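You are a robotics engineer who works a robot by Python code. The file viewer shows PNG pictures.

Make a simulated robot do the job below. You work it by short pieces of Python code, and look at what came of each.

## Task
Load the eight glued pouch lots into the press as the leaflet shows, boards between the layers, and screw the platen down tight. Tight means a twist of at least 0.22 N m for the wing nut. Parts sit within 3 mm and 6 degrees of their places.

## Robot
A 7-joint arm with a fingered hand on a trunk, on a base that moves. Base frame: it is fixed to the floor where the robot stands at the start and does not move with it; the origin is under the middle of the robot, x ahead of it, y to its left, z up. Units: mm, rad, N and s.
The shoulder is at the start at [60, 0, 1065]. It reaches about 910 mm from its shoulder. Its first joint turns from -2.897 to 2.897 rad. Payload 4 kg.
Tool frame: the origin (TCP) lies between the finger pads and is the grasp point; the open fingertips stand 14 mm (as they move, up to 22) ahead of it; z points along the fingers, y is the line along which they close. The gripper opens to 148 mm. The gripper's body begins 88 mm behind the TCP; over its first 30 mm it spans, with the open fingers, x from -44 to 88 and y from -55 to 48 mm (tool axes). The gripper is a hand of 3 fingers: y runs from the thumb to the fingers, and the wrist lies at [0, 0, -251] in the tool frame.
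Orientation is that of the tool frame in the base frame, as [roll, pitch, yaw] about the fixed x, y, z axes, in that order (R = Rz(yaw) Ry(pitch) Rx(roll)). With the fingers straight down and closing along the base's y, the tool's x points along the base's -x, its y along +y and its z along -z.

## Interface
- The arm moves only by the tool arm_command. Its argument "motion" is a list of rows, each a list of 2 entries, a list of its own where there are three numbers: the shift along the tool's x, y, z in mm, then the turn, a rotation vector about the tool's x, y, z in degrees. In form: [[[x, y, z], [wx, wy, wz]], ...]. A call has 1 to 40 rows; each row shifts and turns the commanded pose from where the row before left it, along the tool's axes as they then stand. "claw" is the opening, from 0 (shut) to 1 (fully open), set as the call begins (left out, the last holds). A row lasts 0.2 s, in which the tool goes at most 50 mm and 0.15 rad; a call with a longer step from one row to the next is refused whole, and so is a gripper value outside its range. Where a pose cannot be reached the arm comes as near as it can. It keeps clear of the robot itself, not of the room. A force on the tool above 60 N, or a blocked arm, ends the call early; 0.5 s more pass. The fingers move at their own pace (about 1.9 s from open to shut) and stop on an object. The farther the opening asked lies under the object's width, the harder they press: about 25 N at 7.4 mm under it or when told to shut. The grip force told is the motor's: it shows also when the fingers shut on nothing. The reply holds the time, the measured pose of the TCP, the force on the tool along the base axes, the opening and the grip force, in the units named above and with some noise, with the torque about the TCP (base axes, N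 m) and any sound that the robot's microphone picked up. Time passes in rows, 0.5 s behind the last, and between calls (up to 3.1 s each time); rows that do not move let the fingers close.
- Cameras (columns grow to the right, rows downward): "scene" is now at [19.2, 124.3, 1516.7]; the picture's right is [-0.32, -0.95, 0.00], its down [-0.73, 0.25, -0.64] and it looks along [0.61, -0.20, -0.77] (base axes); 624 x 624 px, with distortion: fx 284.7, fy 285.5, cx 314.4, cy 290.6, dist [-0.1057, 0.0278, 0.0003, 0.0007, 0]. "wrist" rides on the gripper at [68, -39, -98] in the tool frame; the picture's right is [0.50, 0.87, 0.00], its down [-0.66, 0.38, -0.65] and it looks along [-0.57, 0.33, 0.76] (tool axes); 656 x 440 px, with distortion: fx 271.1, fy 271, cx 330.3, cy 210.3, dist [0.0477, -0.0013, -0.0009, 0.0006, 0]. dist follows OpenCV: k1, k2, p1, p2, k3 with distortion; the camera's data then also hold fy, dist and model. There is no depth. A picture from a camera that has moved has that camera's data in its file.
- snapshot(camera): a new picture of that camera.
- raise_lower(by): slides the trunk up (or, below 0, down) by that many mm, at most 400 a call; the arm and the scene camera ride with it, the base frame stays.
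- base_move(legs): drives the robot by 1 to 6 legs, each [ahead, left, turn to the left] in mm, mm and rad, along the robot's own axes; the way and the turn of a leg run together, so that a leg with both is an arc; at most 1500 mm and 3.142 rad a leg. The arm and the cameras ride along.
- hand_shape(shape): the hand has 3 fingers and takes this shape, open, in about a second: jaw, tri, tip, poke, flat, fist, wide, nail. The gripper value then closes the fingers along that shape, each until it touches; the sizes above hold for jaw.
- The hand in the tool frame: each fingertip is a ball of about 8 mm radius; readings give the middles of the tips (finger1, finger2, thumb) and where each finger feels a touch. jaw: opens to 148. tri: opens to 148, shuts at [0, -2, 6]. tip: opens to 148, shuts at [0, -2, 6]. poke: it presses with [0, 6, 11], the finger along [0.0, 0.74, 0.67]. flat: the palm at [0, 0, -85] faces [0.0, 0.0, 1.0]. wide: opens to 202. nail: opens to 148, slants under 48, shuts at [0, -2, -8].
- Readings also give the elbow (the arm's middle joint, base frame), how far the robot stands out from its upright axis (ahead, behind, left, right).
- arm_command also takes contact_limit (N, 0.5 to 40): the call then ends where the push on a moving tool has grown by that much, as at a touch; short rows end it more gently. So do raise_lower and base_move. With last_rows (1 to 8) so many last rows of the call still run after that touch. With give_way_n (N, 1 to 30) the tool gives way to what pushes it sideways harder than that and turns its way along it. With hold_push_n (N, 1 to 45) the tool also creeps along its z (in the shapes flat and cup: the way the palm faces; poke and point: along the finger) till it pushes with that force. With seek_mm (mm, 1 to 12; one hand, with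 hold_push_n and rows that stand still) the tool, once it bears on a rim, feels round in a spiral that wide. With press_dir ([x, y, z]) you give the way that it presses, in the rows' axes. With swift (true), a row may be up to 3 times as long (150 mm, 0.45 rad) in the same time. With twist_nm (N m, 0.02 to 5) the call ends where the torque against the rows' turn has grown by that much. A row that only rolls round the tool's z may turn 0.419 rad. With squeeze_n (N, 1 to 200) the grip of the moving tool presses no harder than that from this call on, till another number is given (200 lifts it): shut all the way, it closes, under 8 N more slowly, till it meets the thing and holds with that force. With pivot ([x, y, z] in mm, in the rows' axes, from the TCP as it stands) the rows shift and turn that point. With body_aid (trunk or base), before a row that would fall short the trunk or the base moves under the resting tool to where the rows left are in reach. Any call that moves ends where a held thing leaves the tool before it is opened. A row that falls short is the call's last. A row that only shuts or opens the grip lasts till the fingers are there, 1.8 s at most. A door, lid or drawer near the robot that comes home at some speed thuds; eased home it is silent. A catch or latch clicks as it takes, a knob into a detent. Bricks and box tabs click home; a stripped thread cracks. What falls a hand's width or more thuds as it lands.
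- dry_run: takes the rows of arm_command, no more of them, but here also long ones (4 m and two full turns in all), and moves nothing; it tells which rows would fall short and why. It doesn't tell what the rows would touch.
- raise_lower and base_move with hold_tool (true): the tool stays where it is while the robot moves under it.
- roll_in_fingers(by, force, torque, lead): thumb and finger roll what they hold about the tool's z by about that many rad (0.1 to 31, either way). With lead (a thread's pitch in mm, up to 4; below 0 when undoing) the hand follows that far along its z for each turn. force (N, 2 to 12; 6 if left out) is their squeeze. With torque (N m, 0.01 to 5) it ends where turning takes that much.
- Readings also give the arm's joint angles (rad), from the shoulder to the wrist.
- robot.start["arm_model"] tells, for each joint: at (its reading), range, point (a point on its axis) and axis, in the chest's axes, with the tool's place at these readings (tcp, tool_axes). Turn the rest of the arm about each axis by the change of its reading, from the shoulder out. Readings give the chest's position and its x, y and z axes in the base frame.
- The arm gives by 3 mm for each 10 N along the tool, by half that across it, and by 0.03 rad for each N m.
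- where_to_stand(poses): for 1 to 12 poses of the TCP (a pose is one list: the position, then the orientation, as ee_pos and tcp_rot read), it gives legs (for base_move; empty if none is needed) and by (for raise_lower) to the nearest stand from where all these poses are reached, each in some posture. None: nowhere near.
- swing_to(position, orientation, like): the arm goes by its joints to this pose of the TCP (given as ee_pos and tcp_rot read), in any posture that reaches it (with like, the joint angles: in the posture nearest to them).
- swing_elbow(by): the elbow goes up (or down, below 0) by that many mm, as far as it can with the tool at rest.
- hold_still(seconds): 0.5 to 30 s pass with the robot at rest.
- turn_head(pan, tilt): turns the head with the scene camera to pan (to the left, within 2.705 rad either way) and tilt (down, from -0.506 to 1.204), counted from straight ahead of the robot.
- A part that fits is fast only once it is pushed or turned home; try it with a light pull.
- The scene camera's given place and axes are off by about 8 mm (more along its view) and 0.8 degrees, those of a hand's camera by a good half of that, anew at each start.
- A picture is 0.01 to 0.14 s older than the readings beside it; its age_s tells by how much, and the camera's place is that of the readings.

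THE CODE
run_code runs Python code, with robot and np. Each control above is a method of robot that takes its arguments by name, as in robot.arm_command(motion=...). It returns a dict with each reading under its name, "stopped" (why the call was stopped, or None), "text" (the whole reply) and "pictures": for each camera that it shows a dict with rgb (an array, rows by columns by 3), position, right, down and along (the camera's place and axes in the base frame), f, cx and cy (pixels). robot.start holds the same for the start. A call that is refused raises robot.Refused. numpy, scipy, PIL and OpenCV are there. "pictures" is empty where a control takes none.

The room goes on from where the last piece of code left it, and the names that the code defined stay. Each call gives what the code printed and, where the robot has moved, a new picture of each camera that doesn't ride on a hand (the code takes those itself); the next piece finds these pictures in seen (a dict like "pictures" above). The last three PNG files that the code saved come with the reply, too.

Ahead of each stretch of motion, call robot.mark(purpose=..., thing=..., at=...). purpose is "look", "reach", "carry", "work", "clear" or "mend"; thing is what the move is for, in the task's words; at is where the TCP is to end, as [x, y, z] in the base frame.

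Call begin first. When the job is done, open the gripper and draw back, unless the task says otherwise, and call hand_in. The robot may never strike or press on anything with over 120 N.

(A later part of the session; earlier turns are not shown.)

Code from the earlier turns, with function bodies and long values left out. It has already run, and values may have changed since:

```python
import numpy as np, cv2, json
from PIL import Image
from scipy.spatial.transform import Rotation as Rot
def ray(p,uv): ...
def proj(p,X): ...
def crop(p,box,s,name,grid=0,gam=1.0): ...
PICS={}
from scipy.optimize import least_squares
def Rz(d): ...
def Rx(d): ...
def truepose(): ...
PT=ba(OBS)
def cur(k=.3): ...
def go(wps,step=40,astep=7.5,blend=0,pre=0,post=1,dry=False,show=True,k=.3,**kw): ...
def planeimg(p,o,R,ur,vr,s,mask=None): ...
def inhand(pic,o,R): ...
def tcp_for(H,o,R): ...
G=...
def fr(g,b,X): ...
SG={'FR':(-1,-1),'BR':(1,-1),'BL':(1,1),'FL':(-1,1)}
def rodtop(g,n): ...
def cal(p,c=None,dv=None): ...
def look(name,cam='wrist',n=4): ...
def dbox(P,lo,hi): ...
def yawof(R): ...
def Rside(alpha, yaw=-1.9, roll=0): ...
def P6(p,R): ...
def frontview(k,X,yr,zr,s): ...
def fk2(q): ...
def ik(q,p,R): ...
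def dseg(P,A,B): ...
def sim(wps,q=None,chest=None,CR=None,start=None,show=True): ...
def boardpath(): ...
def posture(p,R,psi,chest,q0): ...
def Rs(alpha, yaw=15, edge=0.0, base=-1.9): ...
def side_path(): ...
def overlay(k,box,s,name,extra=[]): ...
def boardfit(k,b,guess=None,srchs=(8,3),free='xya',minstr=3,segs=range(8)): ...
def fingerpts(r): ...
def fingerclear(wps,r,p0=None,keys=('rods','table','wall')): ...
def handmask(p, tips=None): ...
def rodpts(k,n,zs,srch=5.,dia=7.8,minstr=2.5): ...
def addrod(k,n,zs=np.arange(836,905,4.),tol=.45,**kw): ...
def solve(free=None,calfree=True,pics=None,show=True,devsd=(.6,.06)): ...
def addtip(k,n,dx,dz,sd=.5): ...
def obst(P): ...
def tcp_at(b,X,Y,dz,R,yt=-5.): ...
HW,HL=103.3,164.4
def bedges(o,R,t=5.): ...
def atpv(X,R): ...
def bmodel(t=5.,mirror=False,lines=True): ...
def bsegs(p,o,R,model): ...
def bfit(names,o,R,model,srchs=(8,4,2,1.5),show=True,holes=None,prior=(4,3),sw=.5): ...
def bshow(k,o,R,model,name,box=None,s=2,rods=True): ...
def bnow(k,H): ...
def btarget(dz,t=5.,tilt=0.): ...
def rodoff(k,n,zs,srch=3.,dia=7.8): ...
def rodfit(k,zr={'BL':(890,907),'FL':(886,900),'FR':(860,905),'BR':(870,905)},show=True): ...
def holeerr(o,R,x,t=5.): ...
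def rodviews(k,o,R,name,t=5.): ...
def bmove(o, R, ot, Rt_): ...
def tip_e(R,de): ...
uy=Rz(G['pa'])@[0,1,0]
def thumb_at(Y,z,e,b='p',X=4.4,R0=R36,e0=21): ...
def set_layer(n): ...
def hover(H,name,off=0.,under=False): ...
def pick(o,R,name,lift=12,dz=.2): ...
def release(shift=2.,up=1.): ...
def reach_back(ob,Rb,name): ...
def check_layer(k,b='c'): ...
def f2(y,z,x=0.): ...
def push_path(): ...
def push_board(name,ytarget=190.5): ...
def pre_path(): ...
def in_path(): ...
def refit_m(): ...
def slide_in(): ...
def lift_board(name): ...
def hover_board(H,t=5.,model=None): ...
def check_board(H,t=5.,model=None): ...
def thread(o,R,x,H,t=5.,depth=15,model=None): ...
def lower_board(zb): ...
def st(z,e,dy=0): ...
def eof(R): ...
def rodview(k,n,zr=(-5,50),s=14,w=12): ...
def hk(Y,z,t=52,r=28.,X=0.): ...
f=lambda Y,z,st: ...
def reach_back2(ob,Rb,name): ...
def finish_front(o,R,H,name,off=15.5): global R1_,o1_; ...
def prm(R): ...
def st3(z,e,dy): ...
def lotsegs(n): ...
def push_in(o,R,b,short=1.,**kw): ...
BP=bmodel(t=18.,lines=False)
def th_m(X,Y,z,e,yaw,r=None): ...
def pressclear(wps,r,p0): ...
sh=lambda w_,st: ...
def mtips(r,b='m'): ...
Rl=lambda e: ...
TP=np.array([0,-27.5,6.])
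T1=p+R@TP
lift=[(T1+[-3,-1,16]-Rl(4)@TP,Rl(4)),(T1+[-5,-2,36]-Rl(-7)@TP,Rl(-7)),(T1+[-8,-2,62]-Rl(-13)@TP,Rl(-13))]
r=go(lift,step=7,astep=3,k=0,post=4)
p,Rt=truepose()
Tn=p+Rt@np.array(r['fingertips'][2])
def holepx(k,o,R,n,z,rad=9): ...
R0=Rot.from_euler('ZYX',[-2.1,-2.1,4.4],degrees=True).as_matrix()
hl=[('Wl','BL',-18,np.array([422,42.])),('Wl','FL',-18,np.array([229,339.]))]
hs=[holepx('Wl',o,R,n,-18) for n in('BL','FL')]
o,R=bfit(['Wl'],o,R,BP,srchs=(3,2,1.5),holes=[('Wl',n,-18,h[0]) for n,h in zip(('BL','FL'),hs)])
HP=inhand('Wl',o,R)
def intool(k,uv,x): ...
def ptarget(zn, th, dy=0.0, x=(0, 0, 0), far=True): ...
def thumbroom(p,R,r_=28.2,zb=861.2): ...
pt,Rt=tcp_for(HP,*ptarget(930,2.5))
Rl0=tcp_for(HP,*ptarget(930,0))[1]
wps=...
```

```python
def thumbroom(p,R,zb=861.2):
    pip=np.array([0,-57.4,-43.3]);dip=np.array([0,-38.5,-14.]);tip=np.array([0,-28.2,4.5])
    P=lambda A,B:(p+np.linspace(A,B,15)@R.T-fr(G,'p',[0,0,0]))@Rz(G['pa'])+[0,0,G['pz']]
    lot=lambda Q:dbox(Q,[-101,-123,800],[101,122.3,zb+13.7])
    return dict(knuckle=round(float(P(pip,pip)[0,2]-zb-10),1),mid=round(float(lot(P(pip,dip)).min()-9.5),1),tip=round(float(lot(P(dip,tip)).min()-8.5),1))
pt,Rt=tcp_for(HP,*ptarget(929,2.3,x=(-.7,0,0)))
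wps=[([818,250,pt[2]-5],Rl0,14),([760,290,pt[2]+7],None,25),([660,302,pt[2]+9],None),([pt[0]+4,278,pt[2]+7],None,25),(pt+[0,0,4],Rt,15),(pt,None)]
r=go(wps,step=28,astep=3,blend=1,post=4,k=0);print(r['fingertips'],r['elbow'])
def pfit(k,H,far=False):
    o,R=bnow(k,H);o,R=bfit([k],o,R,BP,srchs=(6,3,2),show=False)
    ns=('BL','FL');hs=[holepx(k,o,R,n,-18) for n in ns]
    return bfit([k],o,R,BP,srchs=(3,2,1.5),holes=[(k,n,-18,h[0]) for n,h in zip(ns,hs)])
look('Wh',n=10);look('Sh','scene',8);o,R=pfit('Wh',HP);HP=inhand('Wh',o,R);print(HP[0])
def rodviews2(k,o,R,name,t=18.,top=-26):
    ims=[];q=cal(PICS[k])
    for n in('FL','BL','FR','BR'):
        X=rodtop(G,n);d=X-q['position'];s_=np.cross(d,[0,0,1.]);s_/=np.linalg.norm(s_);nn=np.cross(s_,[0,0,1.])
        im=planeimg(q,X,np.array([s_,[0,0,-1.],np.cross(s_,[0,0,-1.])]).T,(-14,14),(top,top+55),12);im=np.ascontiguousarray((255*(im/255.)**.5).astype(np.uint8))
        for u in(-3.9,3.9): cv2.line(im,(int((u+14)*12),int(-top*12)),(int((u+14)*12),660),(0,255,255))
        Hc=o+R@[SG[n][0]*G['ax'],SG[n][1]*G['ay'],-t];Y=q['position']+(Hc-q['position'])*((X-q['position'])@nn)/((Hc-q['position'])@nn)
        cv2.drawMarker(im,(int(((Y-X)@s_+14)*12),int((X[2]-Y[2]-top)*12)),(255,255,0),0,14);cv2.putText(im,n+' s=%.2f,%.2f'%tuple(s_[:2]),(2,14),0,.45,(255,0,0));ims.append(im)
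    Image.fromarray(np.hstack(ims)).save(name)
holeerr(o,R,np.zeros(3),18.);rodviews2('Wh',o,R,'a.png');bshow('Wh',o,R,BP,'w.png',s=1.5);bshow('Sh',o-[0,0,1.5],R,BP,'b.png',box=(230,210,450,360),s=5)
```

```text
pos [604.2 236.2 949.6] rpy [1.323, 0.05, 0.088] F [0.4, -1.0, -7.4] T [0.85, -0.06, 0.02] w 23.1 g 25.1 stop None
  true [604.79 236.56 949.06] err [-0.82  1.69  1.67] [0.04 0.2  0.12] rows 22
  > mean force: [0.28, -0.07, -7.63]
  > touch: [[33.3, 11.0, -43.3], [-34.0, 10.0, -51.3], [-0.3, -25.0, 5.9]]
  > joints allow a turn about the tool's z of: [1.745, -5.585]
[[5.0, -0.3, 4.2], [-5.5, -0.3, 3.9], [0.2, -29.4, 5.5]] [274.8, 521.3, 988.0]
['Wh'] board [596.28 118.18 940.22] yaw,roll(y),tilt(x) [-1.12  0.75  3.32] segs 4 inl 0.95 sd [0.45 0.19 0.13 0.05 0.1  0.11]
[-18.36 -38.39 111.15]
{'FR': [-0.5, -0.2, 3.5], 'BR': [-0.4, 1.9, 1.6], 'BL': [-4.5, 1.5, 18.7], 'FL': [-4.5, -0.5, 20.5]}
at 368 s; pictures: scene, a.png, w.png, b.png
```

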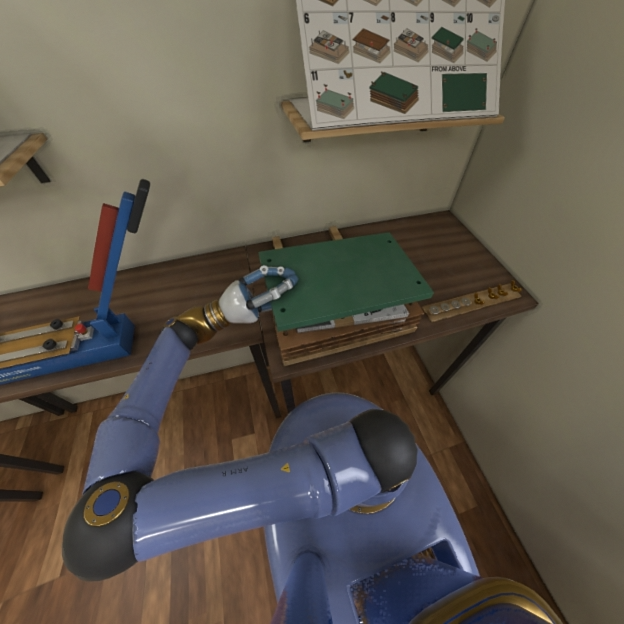

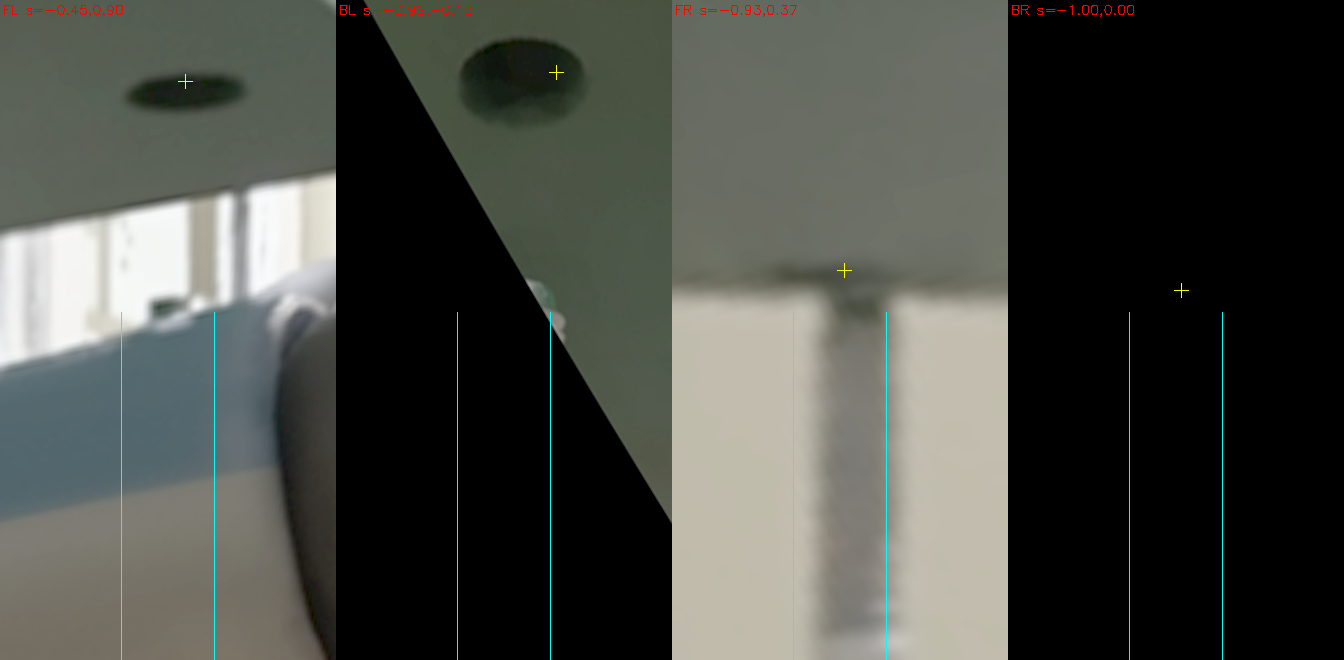

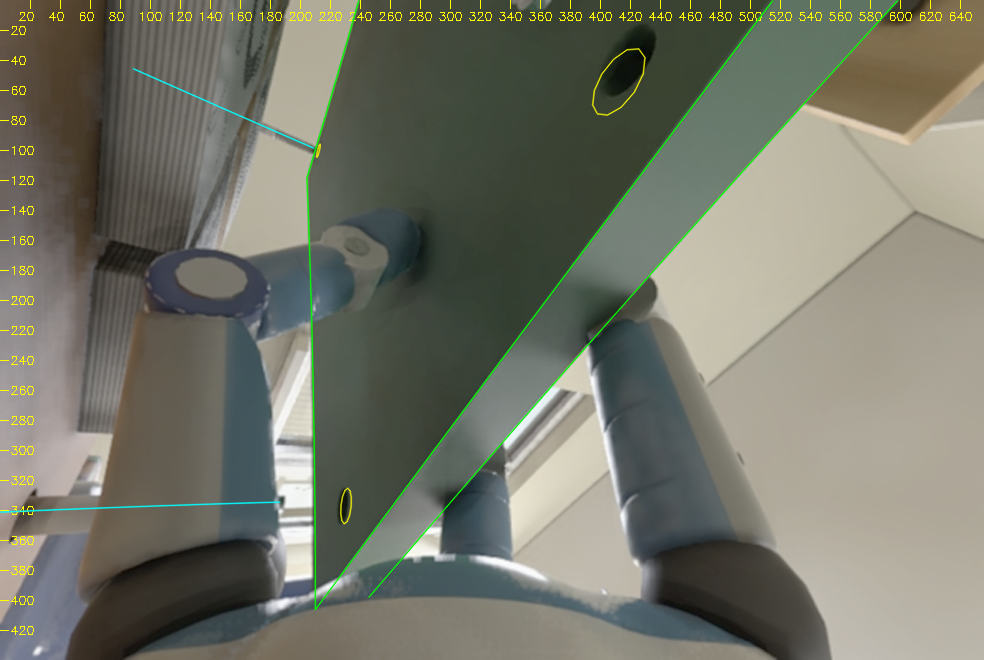

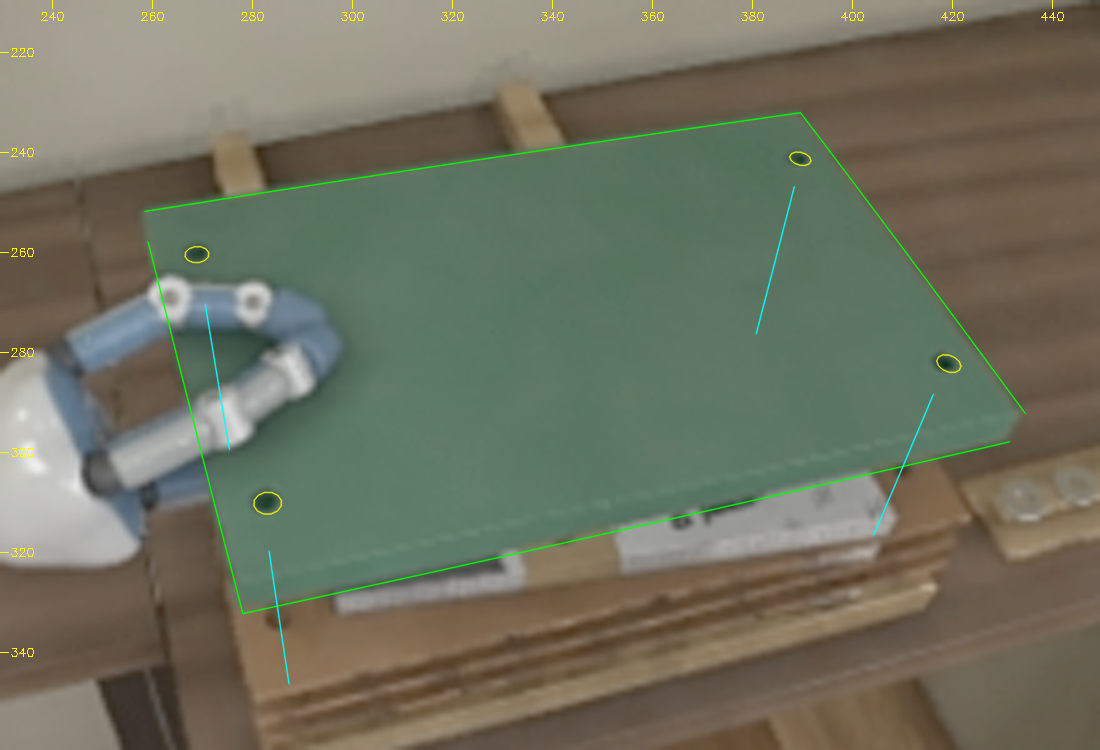

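```python
def rv2px(k,n,x,y,top=-26):
    q=cal(PICS[k]);X=rodtop(G,n);d=X-q['position'];s_=np.cross(d,[0,0,1.]);s_/=np.linalg.norm(s_)
    x=x-336*('FL','BL','FR','BR').index(n);return proj(q,X+s_*(x/12-14)+[0,0,-(y/12+top)])[0]
def bfit2(names,o,R,holes,hw=3.,**kw):
    return bfit(names,o,R,BP,holes=holes*int(hw),**kw)
hl=[('Wh','BL',-18,rv2px('Wh','BL',522.5,83)),('Wh','FL',-18,rv2px('Wh','FL',186,91.5))]
o0,R0=bnow('Wh',inhand('Wl',np.array([821.31,125.01,887.3]),Rot.from_euler('ZYX',[-2.5,-2.27,4.31],degrees=True).as_matrix()))
o,R=bfit2(['Wh'],o0,R0@Rx(.8),hl,srchs=(30,6,3,2,1.5)[1:],hw=4)
for h in hl: print(h[1],proj(cal(PICS['Wh']),o+R@[SG[h[1]][0]*G['ax'],SG[h[1]][1]*G['ay'],-18])[0]-h[3])
holeerr(o,R,np.zeros(3),18.);rodviews2('Wh',o,R,'a.png');bshow('Wh',o,R,BP,'w.png',s=1.5)
def scene_holes(k,o,R):
    q=cal(PICS[k]);g=cv2.GaussianBlur(q['rgb'].astype(float).sum(2),(0,0),.5);out=[]
    for n in SG:
        uv=proj(q,o+R@[SG[n][0]*G['ax'],SG[n][1]*G['ay'],0])[0];u,v=np.round(uv).astype(int);W=g[v-3:v+4,u-3:u+4];w_=np.clip(np.median(W)-W-8,0,None)
        yy,xx=np.mgrid[v-3:v+4,u-3:u+4];out.append((k,n,0,np.array([(w_*xx).sum(),(w_*yy).sum()])/w_.sum()))
    return out
hs=scene_holes('Sh',o-[0,0,1.5],R);os_,Rs_=bfit2(['Sh'],o-[0,0,1.5],R,hs,srchs=(3,2),hw=2);holeerr(os_,Rs_,np.zeros(3),18.)
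```

```text
['Wh'] board [599.63 119.9  939.48] yaw,roll(y),tilt(x) [-0.99  0.37  3.08] segs 4 inl 0.79 sd [0.28 0.12 0.12 0.02 0.1  0.1 ]
BL [3.96 0.01]
FL [0.08 0.06]
{'FR': [3.4, 1.3, 2.9], 'BR': [3.5, 3.6, 2.0], 'BL': [-1.4, 3.3, 17.8], 'FL': [-1.5, 1.0, 18.7]}
['Sh'] board [599.14 118.18 936.59] yaw,roll(y),tilt(x) [-1.3   0.48  3.16] segs 4 inl 0.95 sd [0.63 0.29 0.73 0.18 0.2  0.13]
{'FR': [2.1, 0.0, -0.1], 'BR': [2.1, 1.6, -1.2], 'BL': [-1.1, 1.2, 15.0], 'FL': [-1.1, -0.3, 16.1]}
at 368 s; pictures: a.png, w.png
```

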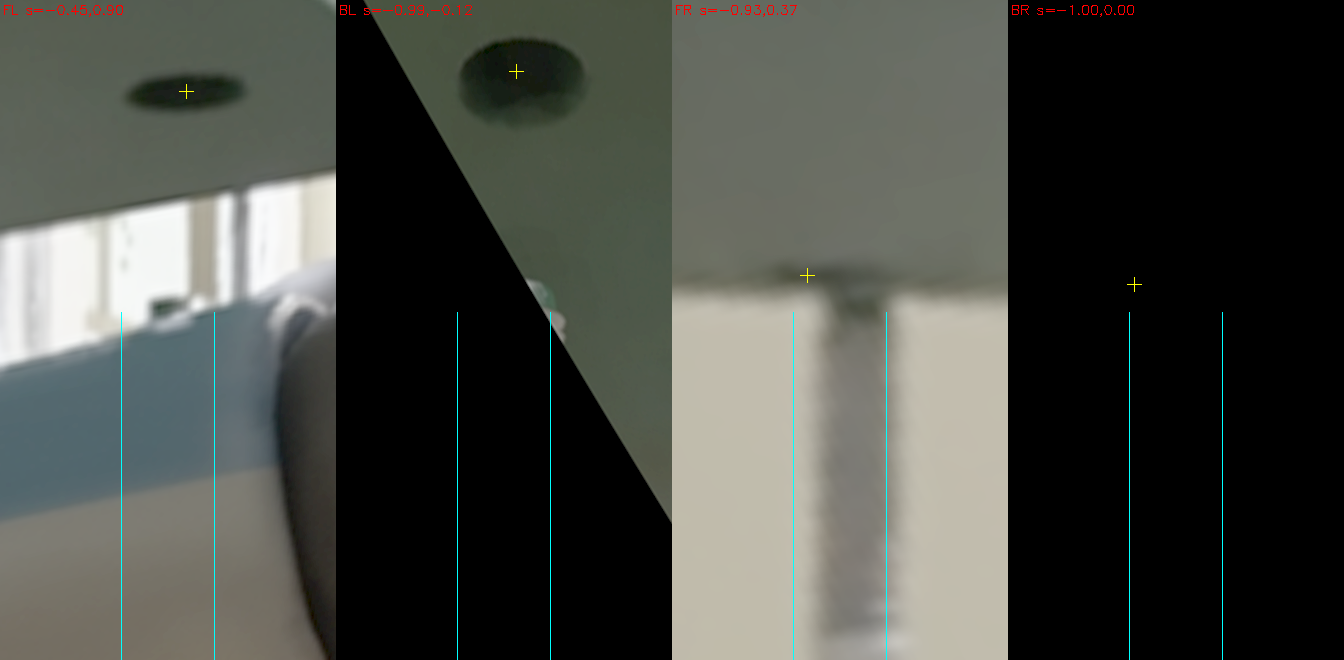

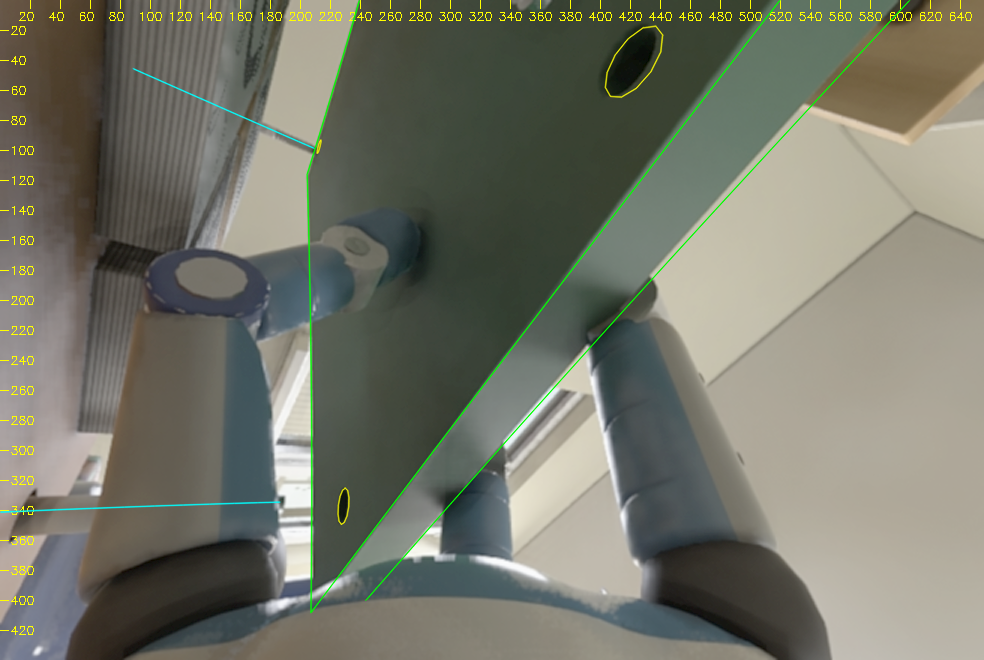

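```python
def scanline(k,a,b,w=9,n=40,sig=1.2):
    g=cv2.GaussianBlur(np.log(PICS[k]['rgb'].astype(np.float32)+10),(0,0),sig);a,b=np.array(a,float),np.array(b,float);d=(b-a)/np.linalg.norm(b-a);nn=np.array([-d[1],d[0]]);out=[]
    ts=np.arange(-w,w+.01,.25)
    for c in np.linspace(a,b,n):
        P=np.array([c+d*j+ts[:,None]*nn for j in(-2,-1,0,1,2)]).astype(np.float32);v=cv2.remap(g,P[...,0],P[...,1],cv2.INTER_LINEAR,borderMode=cv2.BORDER_REPLICATE).mean(0)
        gr=np.linalg.norm(v[4:]-v[:-4],axis=1);i=gr.argmax();m=gr>gr[i]*.7;m&=np.abs(np.arange(len(gr))-i)<8;out.append(c+nn*(ts[2:-2][m]@gr[m]/gr[m].sum()))
    return np.array(out)
def pfit2(k,o,R,lines,holes,freeD=False,show=True):
    q=cal(PICS[k]);o=np.array(o,float)
    def un(x): return o+x[:3],Rot.from_rotvec(np.radians(x[3:6])).as_matrix()@R,np.array([HW,HL,PT])+(x[6:9] if freeD else 0)
    def res(x,sep=False):
        oo,RR,D=un(x);r_=[]
        for (A,B),e in lines:
            A=oo+RR@(A*D);B=oo+RR@(B*D);n=np.cross(A-q['position'],B-q['position']);r_.append(ray(q,e)@n/np.linalg.norm(n)*275*np.sqrt(8/len(e)))
        for n,uv,w_ in holes: r_.append((proj(q,oo+RR@[SG[n][0]*G['ax'],SG[n][1]*G['ay'],-D[2]])[0]-uv)*w_)
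        if freeD: r_.append(x[6:9]*.3)
        return r_ if sep else np.concatenate(r_)
    s_=least_squares(res,np.zeros(9 if freeD else 6),loss='soft_l1',f_scale=.4);oo,RR,D=un(s_.x)
    if show: print(k,oo,Rot.from_matrix(RR).as_euler('ZYX',degrees=True),D,[np.round(np.median(v),2) if len(v)>3 else v.round(1).tolist() for v in res(s_.x,True)])
    return oo,RR,D
PT=18.
A_=lambda *a:np.array(a,float)
NB=(A_(-1,1,-1),A_(1,1,-1));NT=(A_(-1,1,0),A_(1,1,0));FB=(A_(-1,-1,-1),A_(-1,1,-1));RB=(A_(-1,-1,-1),A_(1,-1,-1))
lines=[(NB,scanline('Wh',(505,8),(250,362))),(NT,np.r_[scanline('Wh',(585,8),(442,178),n=30),scanline('Wh',(385,238),(342,290),n=10)]),(FB,np.r_[scanline('Wh',(205,122),(206,160),w=5,n=10),scanline('Wh',(208,235),(210,370),w=5,n=25)]),(RB,np.r_[scanline('Wh',(238,4),(216,85),w=5,n=25)])]
holes=[('BL',hl[0][3],1.5),('FL',hl[1][3],1.5),('FR',rv2px('Wh','FR',830,273),1.)]
o1,R1,D=pfit2('Wh',o,R,lines,holes);holeerr(o1,R1,np.zeros(3),18.)
o2,R2,D=pfit2('Wh',o,R,lines,holes,True);holeerr(o2,R2,np.zeros(3),D[2])
im=crop(PICS['Wh'],(150,0,656,440),2.2,None,20,gam=.5)
for _,e in lines:
    for u in e: cv2.circle(im,(int((u[0]-150+.5)*2.2),int((u[1]+.5)*2.2)),2,(255,0,0),-1)
Image.fromarray(im).save('w.png')
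```

```text
Wh [598.36 119.35 939.62] [-1.37  0.58  3.09] [103.3 164.4  18. ] [np.float64(0.15), np.float64(-0.17), np.float64(0.01), np.float64(0.03), [1.0, 0.3], [1.1, 0.2], [0.0, 0.3]]
{'FR': [1.1, 1.2, 3.3], 'BR': [1.1, 2.7, 1.8], 'BL': [-1.7, 2.3, 17.7], 'FL': [-1.8, 0.9, 19.1]}
Wh [598.42 119.38 939.12] [-1.32  0.58  3.03] [102.83 164.77  17.58] [np.float64(0.01), np.float64(-0.07), np.float64(-0.0), np.float64(0.02), [-0.1, -0.1], [0.3, 0.1], [0.1, 0.1], [-0.1, 0.1, -0.1]]
{'FR': [1.3, 1.1, 3.3], 'BR': [1.3, 2.7, 1.9], 'BL': [-1.8, 2.4, 17.5], 'FL': [-1.8, 0.8, 18.9]}
at 368 s; pictures: w.png
```

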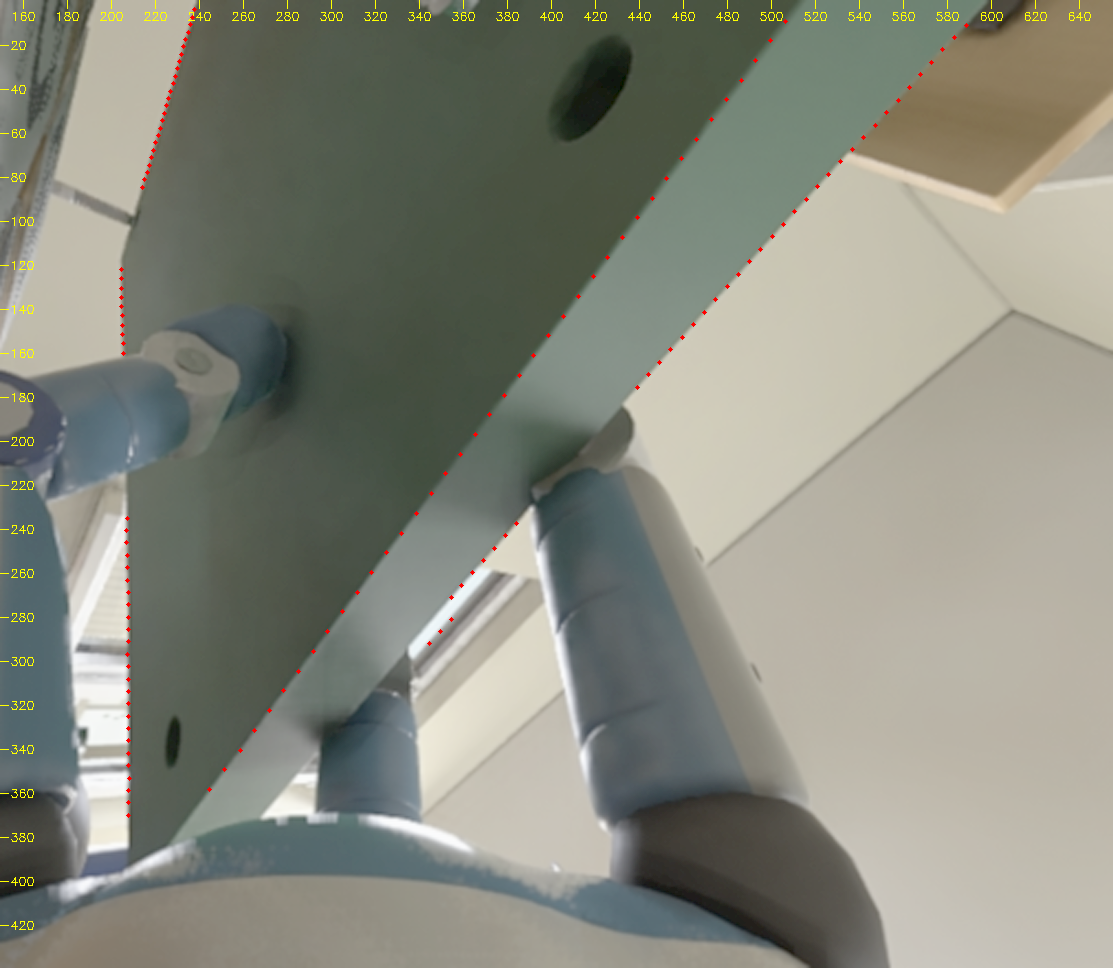

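```python
PT=17.8;o,R=(o1+o2)/2,R2;HP=inhand('Wh',o,R)
xr=np.array([-1.39,.25,0.])
ot,Rt_=ptarget(931.3,3.0,dy=.1,x=xr);print(ot,o)
p1,R1_c=bmove(o,R,ot,Rt_)
r=go([(p1,R1_c)],step=1.5,k=0,post=4);print(r['fingertips'])
def plook(k,H,fr_=None):
    look(k,n=10);o,R=bnow(k,H);q=cal(PICS[k]);D=A_(HW,HL,PT)
    for w_ in(7,4):
        L=[]
        for (A,B),ts in((NB,(.3,.97)),(NT,(.62,.92)),(FB,(.02,.42)),(FB,(.72,.92)),(RB,(.25,.72))):
            A3,B3=o+R@(A*D),o+R@(B*D);uv=proj(q,np.linspace(A3+(B3-A3)*ts[0],A3+(B3-A3)*ts[1],25));uv=uv[(uv[:,1]>5)&(uv[:,1]<375)&(uv[:,0]<640)]
            if len(uv)>3: L.append(((A,B),np.array([scanline(k,u,u+(v-u)*.01,w=w_ if A[1]>0 else w_*.6,n=1)[0] for u,v in zip(uv[:-1],uv[1:])])))
        Hs=[]
        for n in('BL','FL'):
            C=o+R@[SG[n][0]*G['ax'],SG[n][1]*G['ay'],-PT];im=np.log(planeimg(q,C,R,(-10,10),(-10,10),8).astype(np.float32).sum(2)+10);im=cv2.GaussianBlur(im,(0,0),2)
            ang=np.linspace(0,6.283,48,endpoint=False);best=(-9,)
            for cx in np.arange(-2.5,2.6,.125):
                for cy in np.arange(-2.5,2.6,.125):
                    f=lambda rr:im[((cy+10+rr*np.sin(ang))*8).astype(int),((cx+10+rr*np.cos(ang))*8).astype(int)];s_=np.clip(f(5.75)-f(4.55),-.05,.25).mean()
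                    if s_>best[0]: best=(s_,cx,cy)
            Hs.append((n,proj(q,C+R@[best[1],best[2],0])[0],1.2))
        o,R,_=pfit2(k,o,R,L,Hs,show=w_==4)
    holeerr(o,R,np.zeros(3),PT);rodviews2(k,o,R,'a.png',t=PT);return o,R
o,R=plook('Wh2',HP)
look('Sh','scene',8);hs=scene_holes('Sh',o-[0,1,2],R);os_,Rs_=bfit2(['Sh'],o-[0,1,2],R,hs,srchs=(3,2),hw=2)
```

```text
[597.12 118.23 941.58] [598.39 119.36 939.37]
pos [606.  234.4 951.2] rpy [1.319, 0.04, 0.071] F [0.2, 0.3, -7.0] T [0.95, -0.07, -0.02] w 23.6 g 25.1 stop None
  true [604.77 234.87 951.15] err [-0.77  1.2   1.58] [-0.03  0.19 -0.31] rows 6
  > mean force: [-0.18, -0.03, -8.02]
  > touch: [[33.8, 11.2, -42.8], [-34.1, 10.1, -50.9], [-0.3, -26.4, 5.7]]
  > joints allow a turn about the tool's z of: [1.745, -5.585]
[[5.0, -0.3, 4.2], [-4.9, -1.2, 3.8], [-0.2, -30.3, 4.8]]
Wh2 [596.04 117.96 940.71] [-2.43  0.14  3.23] [103.3 164.4  17.8] [np.float64(0.14), np.float64(-0.13), np.float64(-0.06), np.float64(-0.02), np.float64(0.02), [2.4, 0.3], [1.7, 0.3]]
{'FR': [-3.7, 1.3, 3.7], 'BR': [-3.7, 0.1, 3.3], 'BL': [-1.3, -0.4, 19.9], 'FL': [-1.2, 0.7, 20.2]}
['Sh'] board [597.22 117.48 938.57] yaw,roll(y),tilt(x) [-2.27  0.02  3.37] segs 4 inl 0.96 sd [0.66 0.34 0.79 0.19 0.19 0.15]
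at 369 s; pictures: scene, a.png
```

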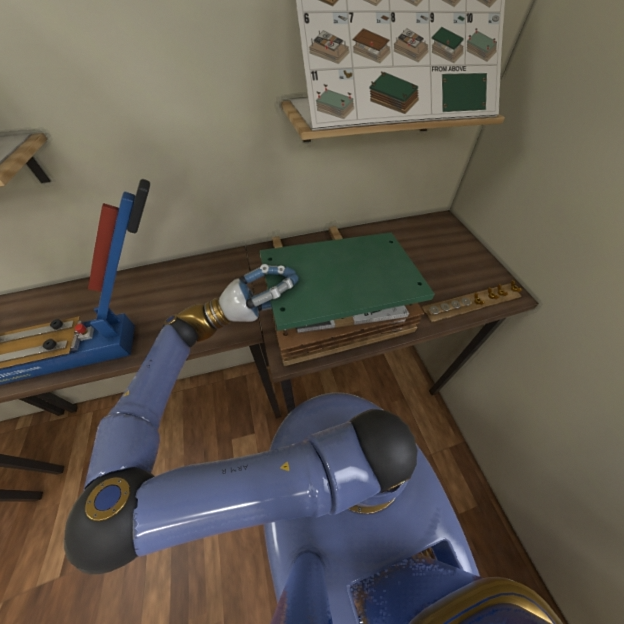

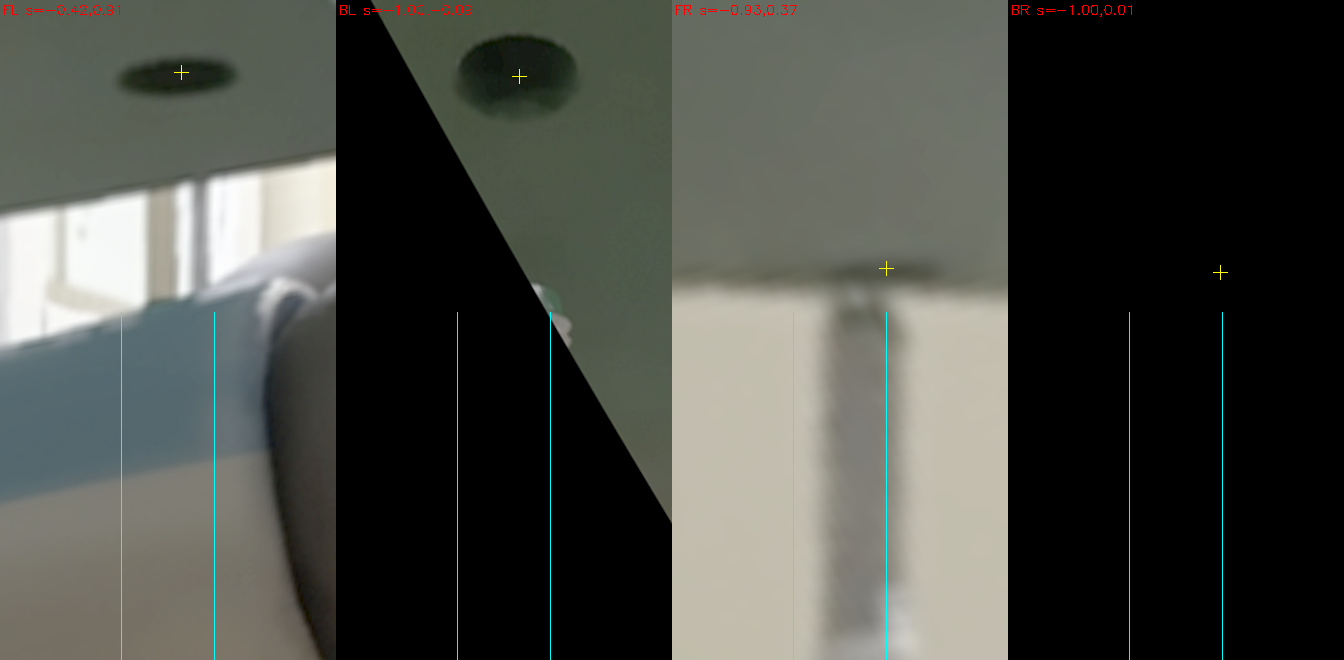

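```python
HP=inhand('Wh2',o,R);xr=np.array([-1.9,.4,-.1])
ot,Rt_=ptarget(931.3,3.2,dy=.1,x=xr)
p1,R1_c=bmove(o,R,ot,Rt_)
r=go([(p1,R1_c),(p1-[0,0,9.3],None,2.4)],step=3,k=0,post=3,contact_limit=2.5);print(r['fingertips'])
o,R=plook('Wh3',HP)
look('Sh','scene',6);crop(PICS['Sh'],(230,210,450,360),5,'b.png',gam=.7)
```

```text
pos [604.7 234.2 942.5] rpy [1.317, 0.038, 0.077] F [0.2, -0.1, -7.9] T [0.89, -0.04, -0.04] w 23.7 g 25.2 stop None
  true [606.04 236.28 942.33] err [0.72 2.18 1.74] [-0.06  0.23 -0.24] rows 8
  > mean force: [-0.19, 0.07, -7.75]
  > touch: [[33.2, 11.1, -43.1], [-33.5, 10.0, -51.2], [0.0, -25.7, 6.8]]
  > joints allow a turn about the tool's z of: [1.745, -5.585]
[[5.0, -0.3, 4.2], [-4.9, -1.2, 3.8], [-0.2, -30.3, 4.8]]
Wh3 [598.4  119.32 931.58] [-2.    0.14  3.27] [103.3 164.4  17.8] [np.float64(0.1), np.float64(-0.11), np.float64(-0.05), np.float64(-0.0), np.float64(-0.01), [0.2, 0.1], [1.7, 0.1]]
{'FR': [-0.3, 2.1, -5.6], 'BR': [-0.3, 2.0, -5.9], 'BL': [-0.0, 1.5, 10.8], 'FL': [-0.0, 1.6, 11.2]}
at 371 s; pictures: scene, a.png, b.png
```

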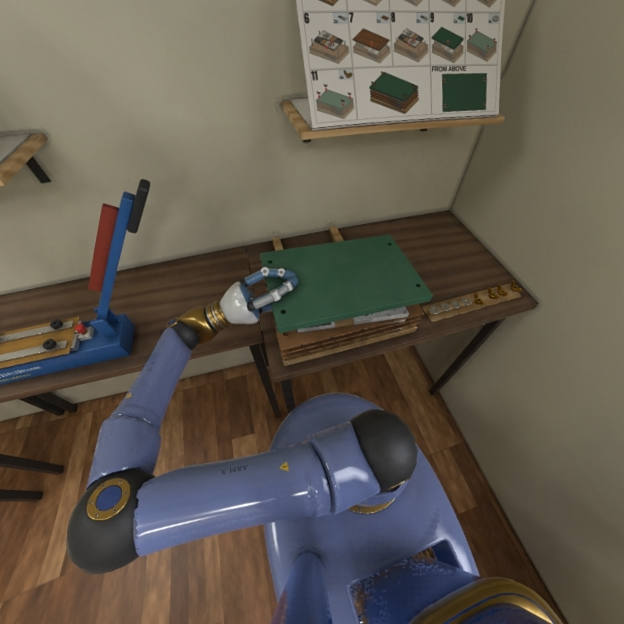

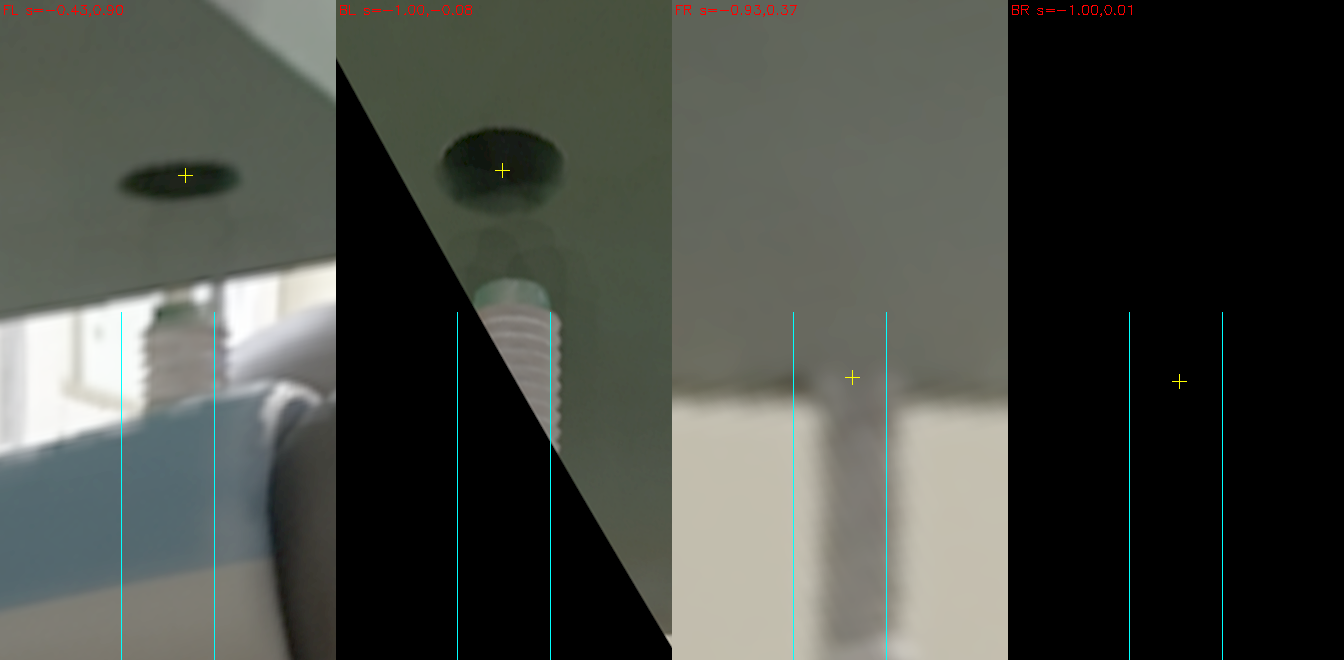

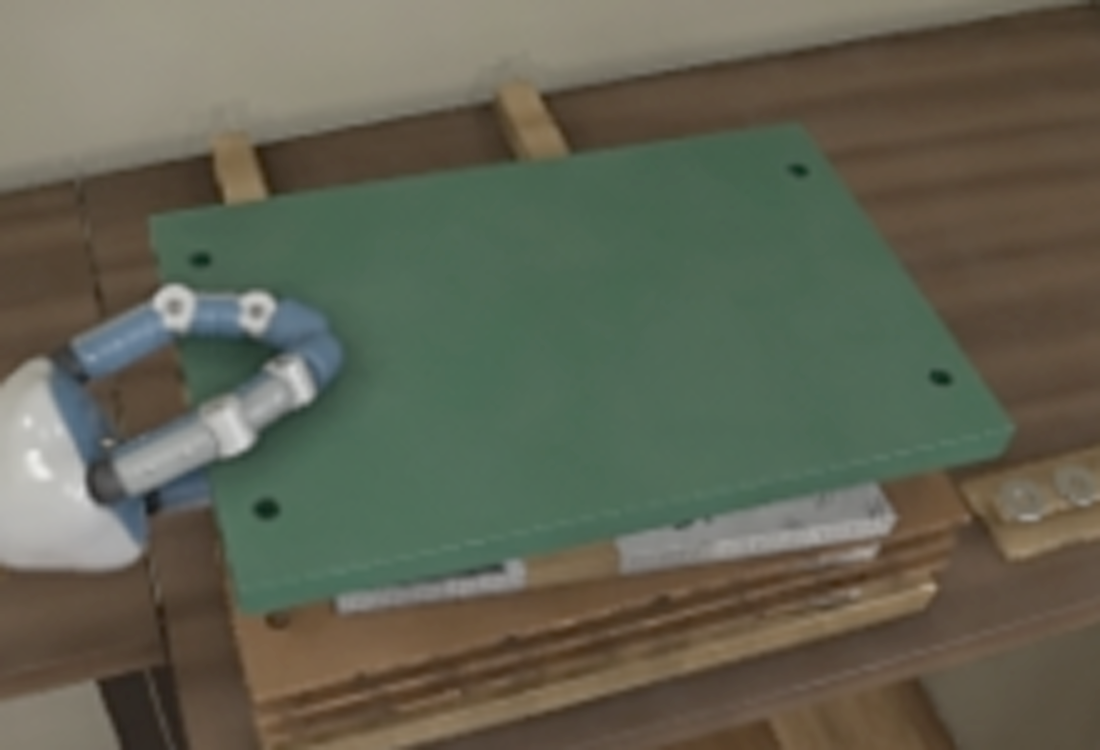

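```python
HP=inhand('Wh3',o,R);xr=np.array([-.75,1.45,0.]);zo=1.2
print('PIP',intool('Wh3',(140,186),9),thumbroom(PICS['Wh3']['tcp']-[0,0,zo],PICS['Wh3']['R']))
wps=[]
for th in(5,6.5,8.5):
    ot,Rt_=ptarget(921.2+zo,th,dy=-.3,x=xr);wps.append(bmove(o,R,ot,Rt_))
TP=np.array([0,-25.5,6.]);Tc=wps[-1][0]+wps[-1][1]@TP;Rn=tip_e(wps[-1][1],6)
wps.append((Tc+[0,0,-1.5]-Rn@TP,Rn));print([round(eof(w_[1]),1) for w_ in wps])
r=go(wps,step=3,astep=.8,k=0,post=3,contact_limit=9);print(r['fingertips'])
look('Sh','scene',6)
for t0 in(7.3,8.8):
    o_,R_=ptarget(920,t0);os_,Rs_=bfit2(['Sh'],o_-[0,0,1.5],R_,scene_holes('Sh',o_-[0,0,1.5],R_),srchs=(4,3,2),hw=2)
look('Wh4',n=6);crop(PICS['Wh4'],(0,0,656,440),1.5,'w.png',20,gam=.6);rodviews2('Wh4',os_+[0,0,2.5],Rs_,'a.png',t=PT)
```

```text
PIP [  9.   -57.58 -43.4 ] {'knuckle': 3.6, 'mid': 7.2, 'tip': 17.0}
[np.float64(-12.9), np.float64(-11.4), np.float64(-9.4), np.float64(-3.4)]
pos [603.9 229.6 939.6] rpy [1.492, 0.012, 0.081] F [1.6, 3.1, -5.1] T [0.16, -0.02, 0.02] w 22.7 g 25.0 stop None
  true [603.99 229.8  939.77] err [-0.35  2.31  2.22] [-1.19 -0.12 -0.13] rows 19
  > mean force: [1.45, 3.24, -4.95]
  > touch: [-, -, [-0.4, -25.6, 6.2]]
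  > joints allow a turn about the tool's z of: [1.92, -5.585]
[[5.0, -0.3, 4.2], [-5.2, 0.3, 4.2], [-0.1, -29.7, 5.0]]
['Sh'] board [600.36 114.8  914.82] yaw,roll(y),tilt(x) [-1.79 -1.15  7.81] segs 4 inl 0.87 sd [0.83 0.36 0.89 0.25 0.28 0.23]
['Sh'] board [601.08 115.22 911.7 ] yaw,roll(y),tilt(x) [-1.76 -1.67  9.14] segs 3 inl 0.90 sd [0.77 0.32 0.96 0.26 0.26 0.16]
at 375 s; pictures: scene, w.png, a.png
```

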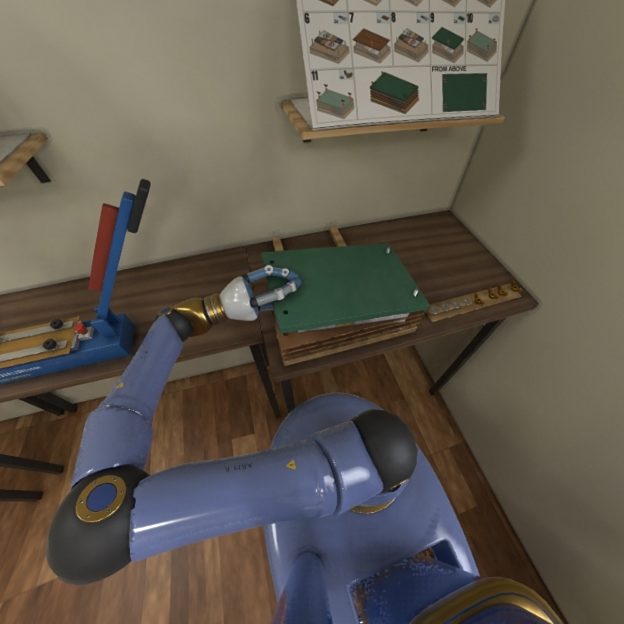

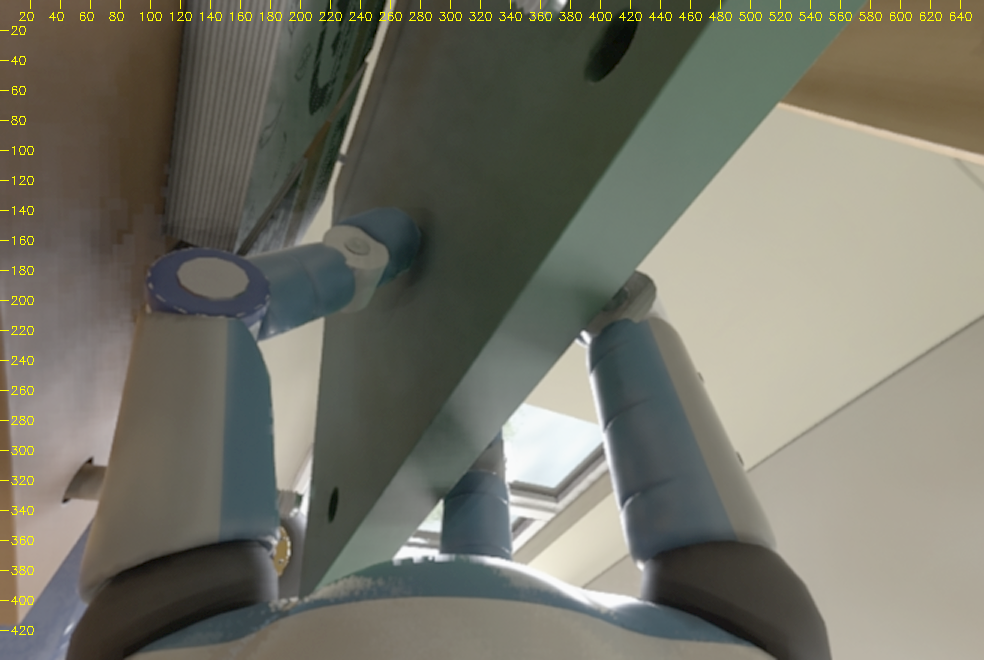

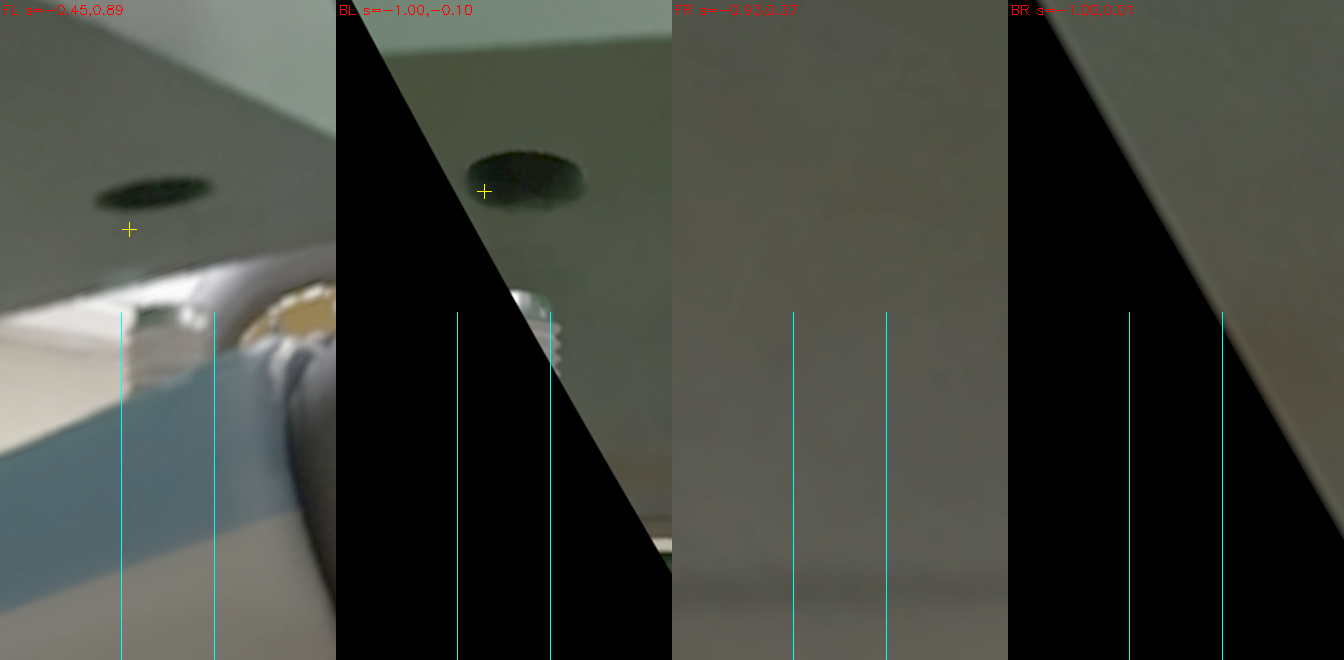

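```python
PVp=np.array([0,-15.,5.])
p,R=cur(0);Xp=p+R@PVp;e0=eof(R);print(Xp,e0)
def stp(dz,e,dy,dx=0.,X=None,R_=None):
    Rn=tip_e(R if R_ is None else R_,e-eof(R if R_ is None else R_));return ((Xp if X is None else X)+[dx,0,dz]+uy*dy-Rn@PVp,Rn)
r=go([stp(-7,3,2.0,1.1)],step=2,astep=1.6,k=0,post=3,contact_limit=8);print(r['fingertips'])
look('Wh4',n=6);crop(PICS['Wh4'],(0,0,656,440),1.5,'w.png',20,gam=.6);rodviews2('Wh4',*ptarget(913,8),'a.png',t=PT)
pm,Rm=truepose();print(thumbroom(pm,Rm))
```

```text
[604.71 221.64 922.87] -3.3580856244570882
pos [605.  229.  932.6] rpy [1.598, -0.005, 0.082] F [-0.2, -0.9, -4.7] T [0.05, 0.02, -0.01] w 21.9 g 25.0 stop None
  true [604.46 227.96 931.45] err [-0.99  0.13  0.34] [-1.36 -0.18 -0.21] rows 7
  > mean force: [-0.29, -0.46, -5.46]
  > touch: [-, -, [-0.2, -24.4, 6.5]]
  > joints allow a turn about the tool's z of: [1.92, -5.585]
[[5.1, -1.3, 4.0], [-5.5, -1.5, 4.2], [0.4, -29.9, 5.4]]
{'knuckle': 4.1, 'mid': 7.4, 'tip': 10.1}
at 377 s; pictures: scene, w.png, a.png
```

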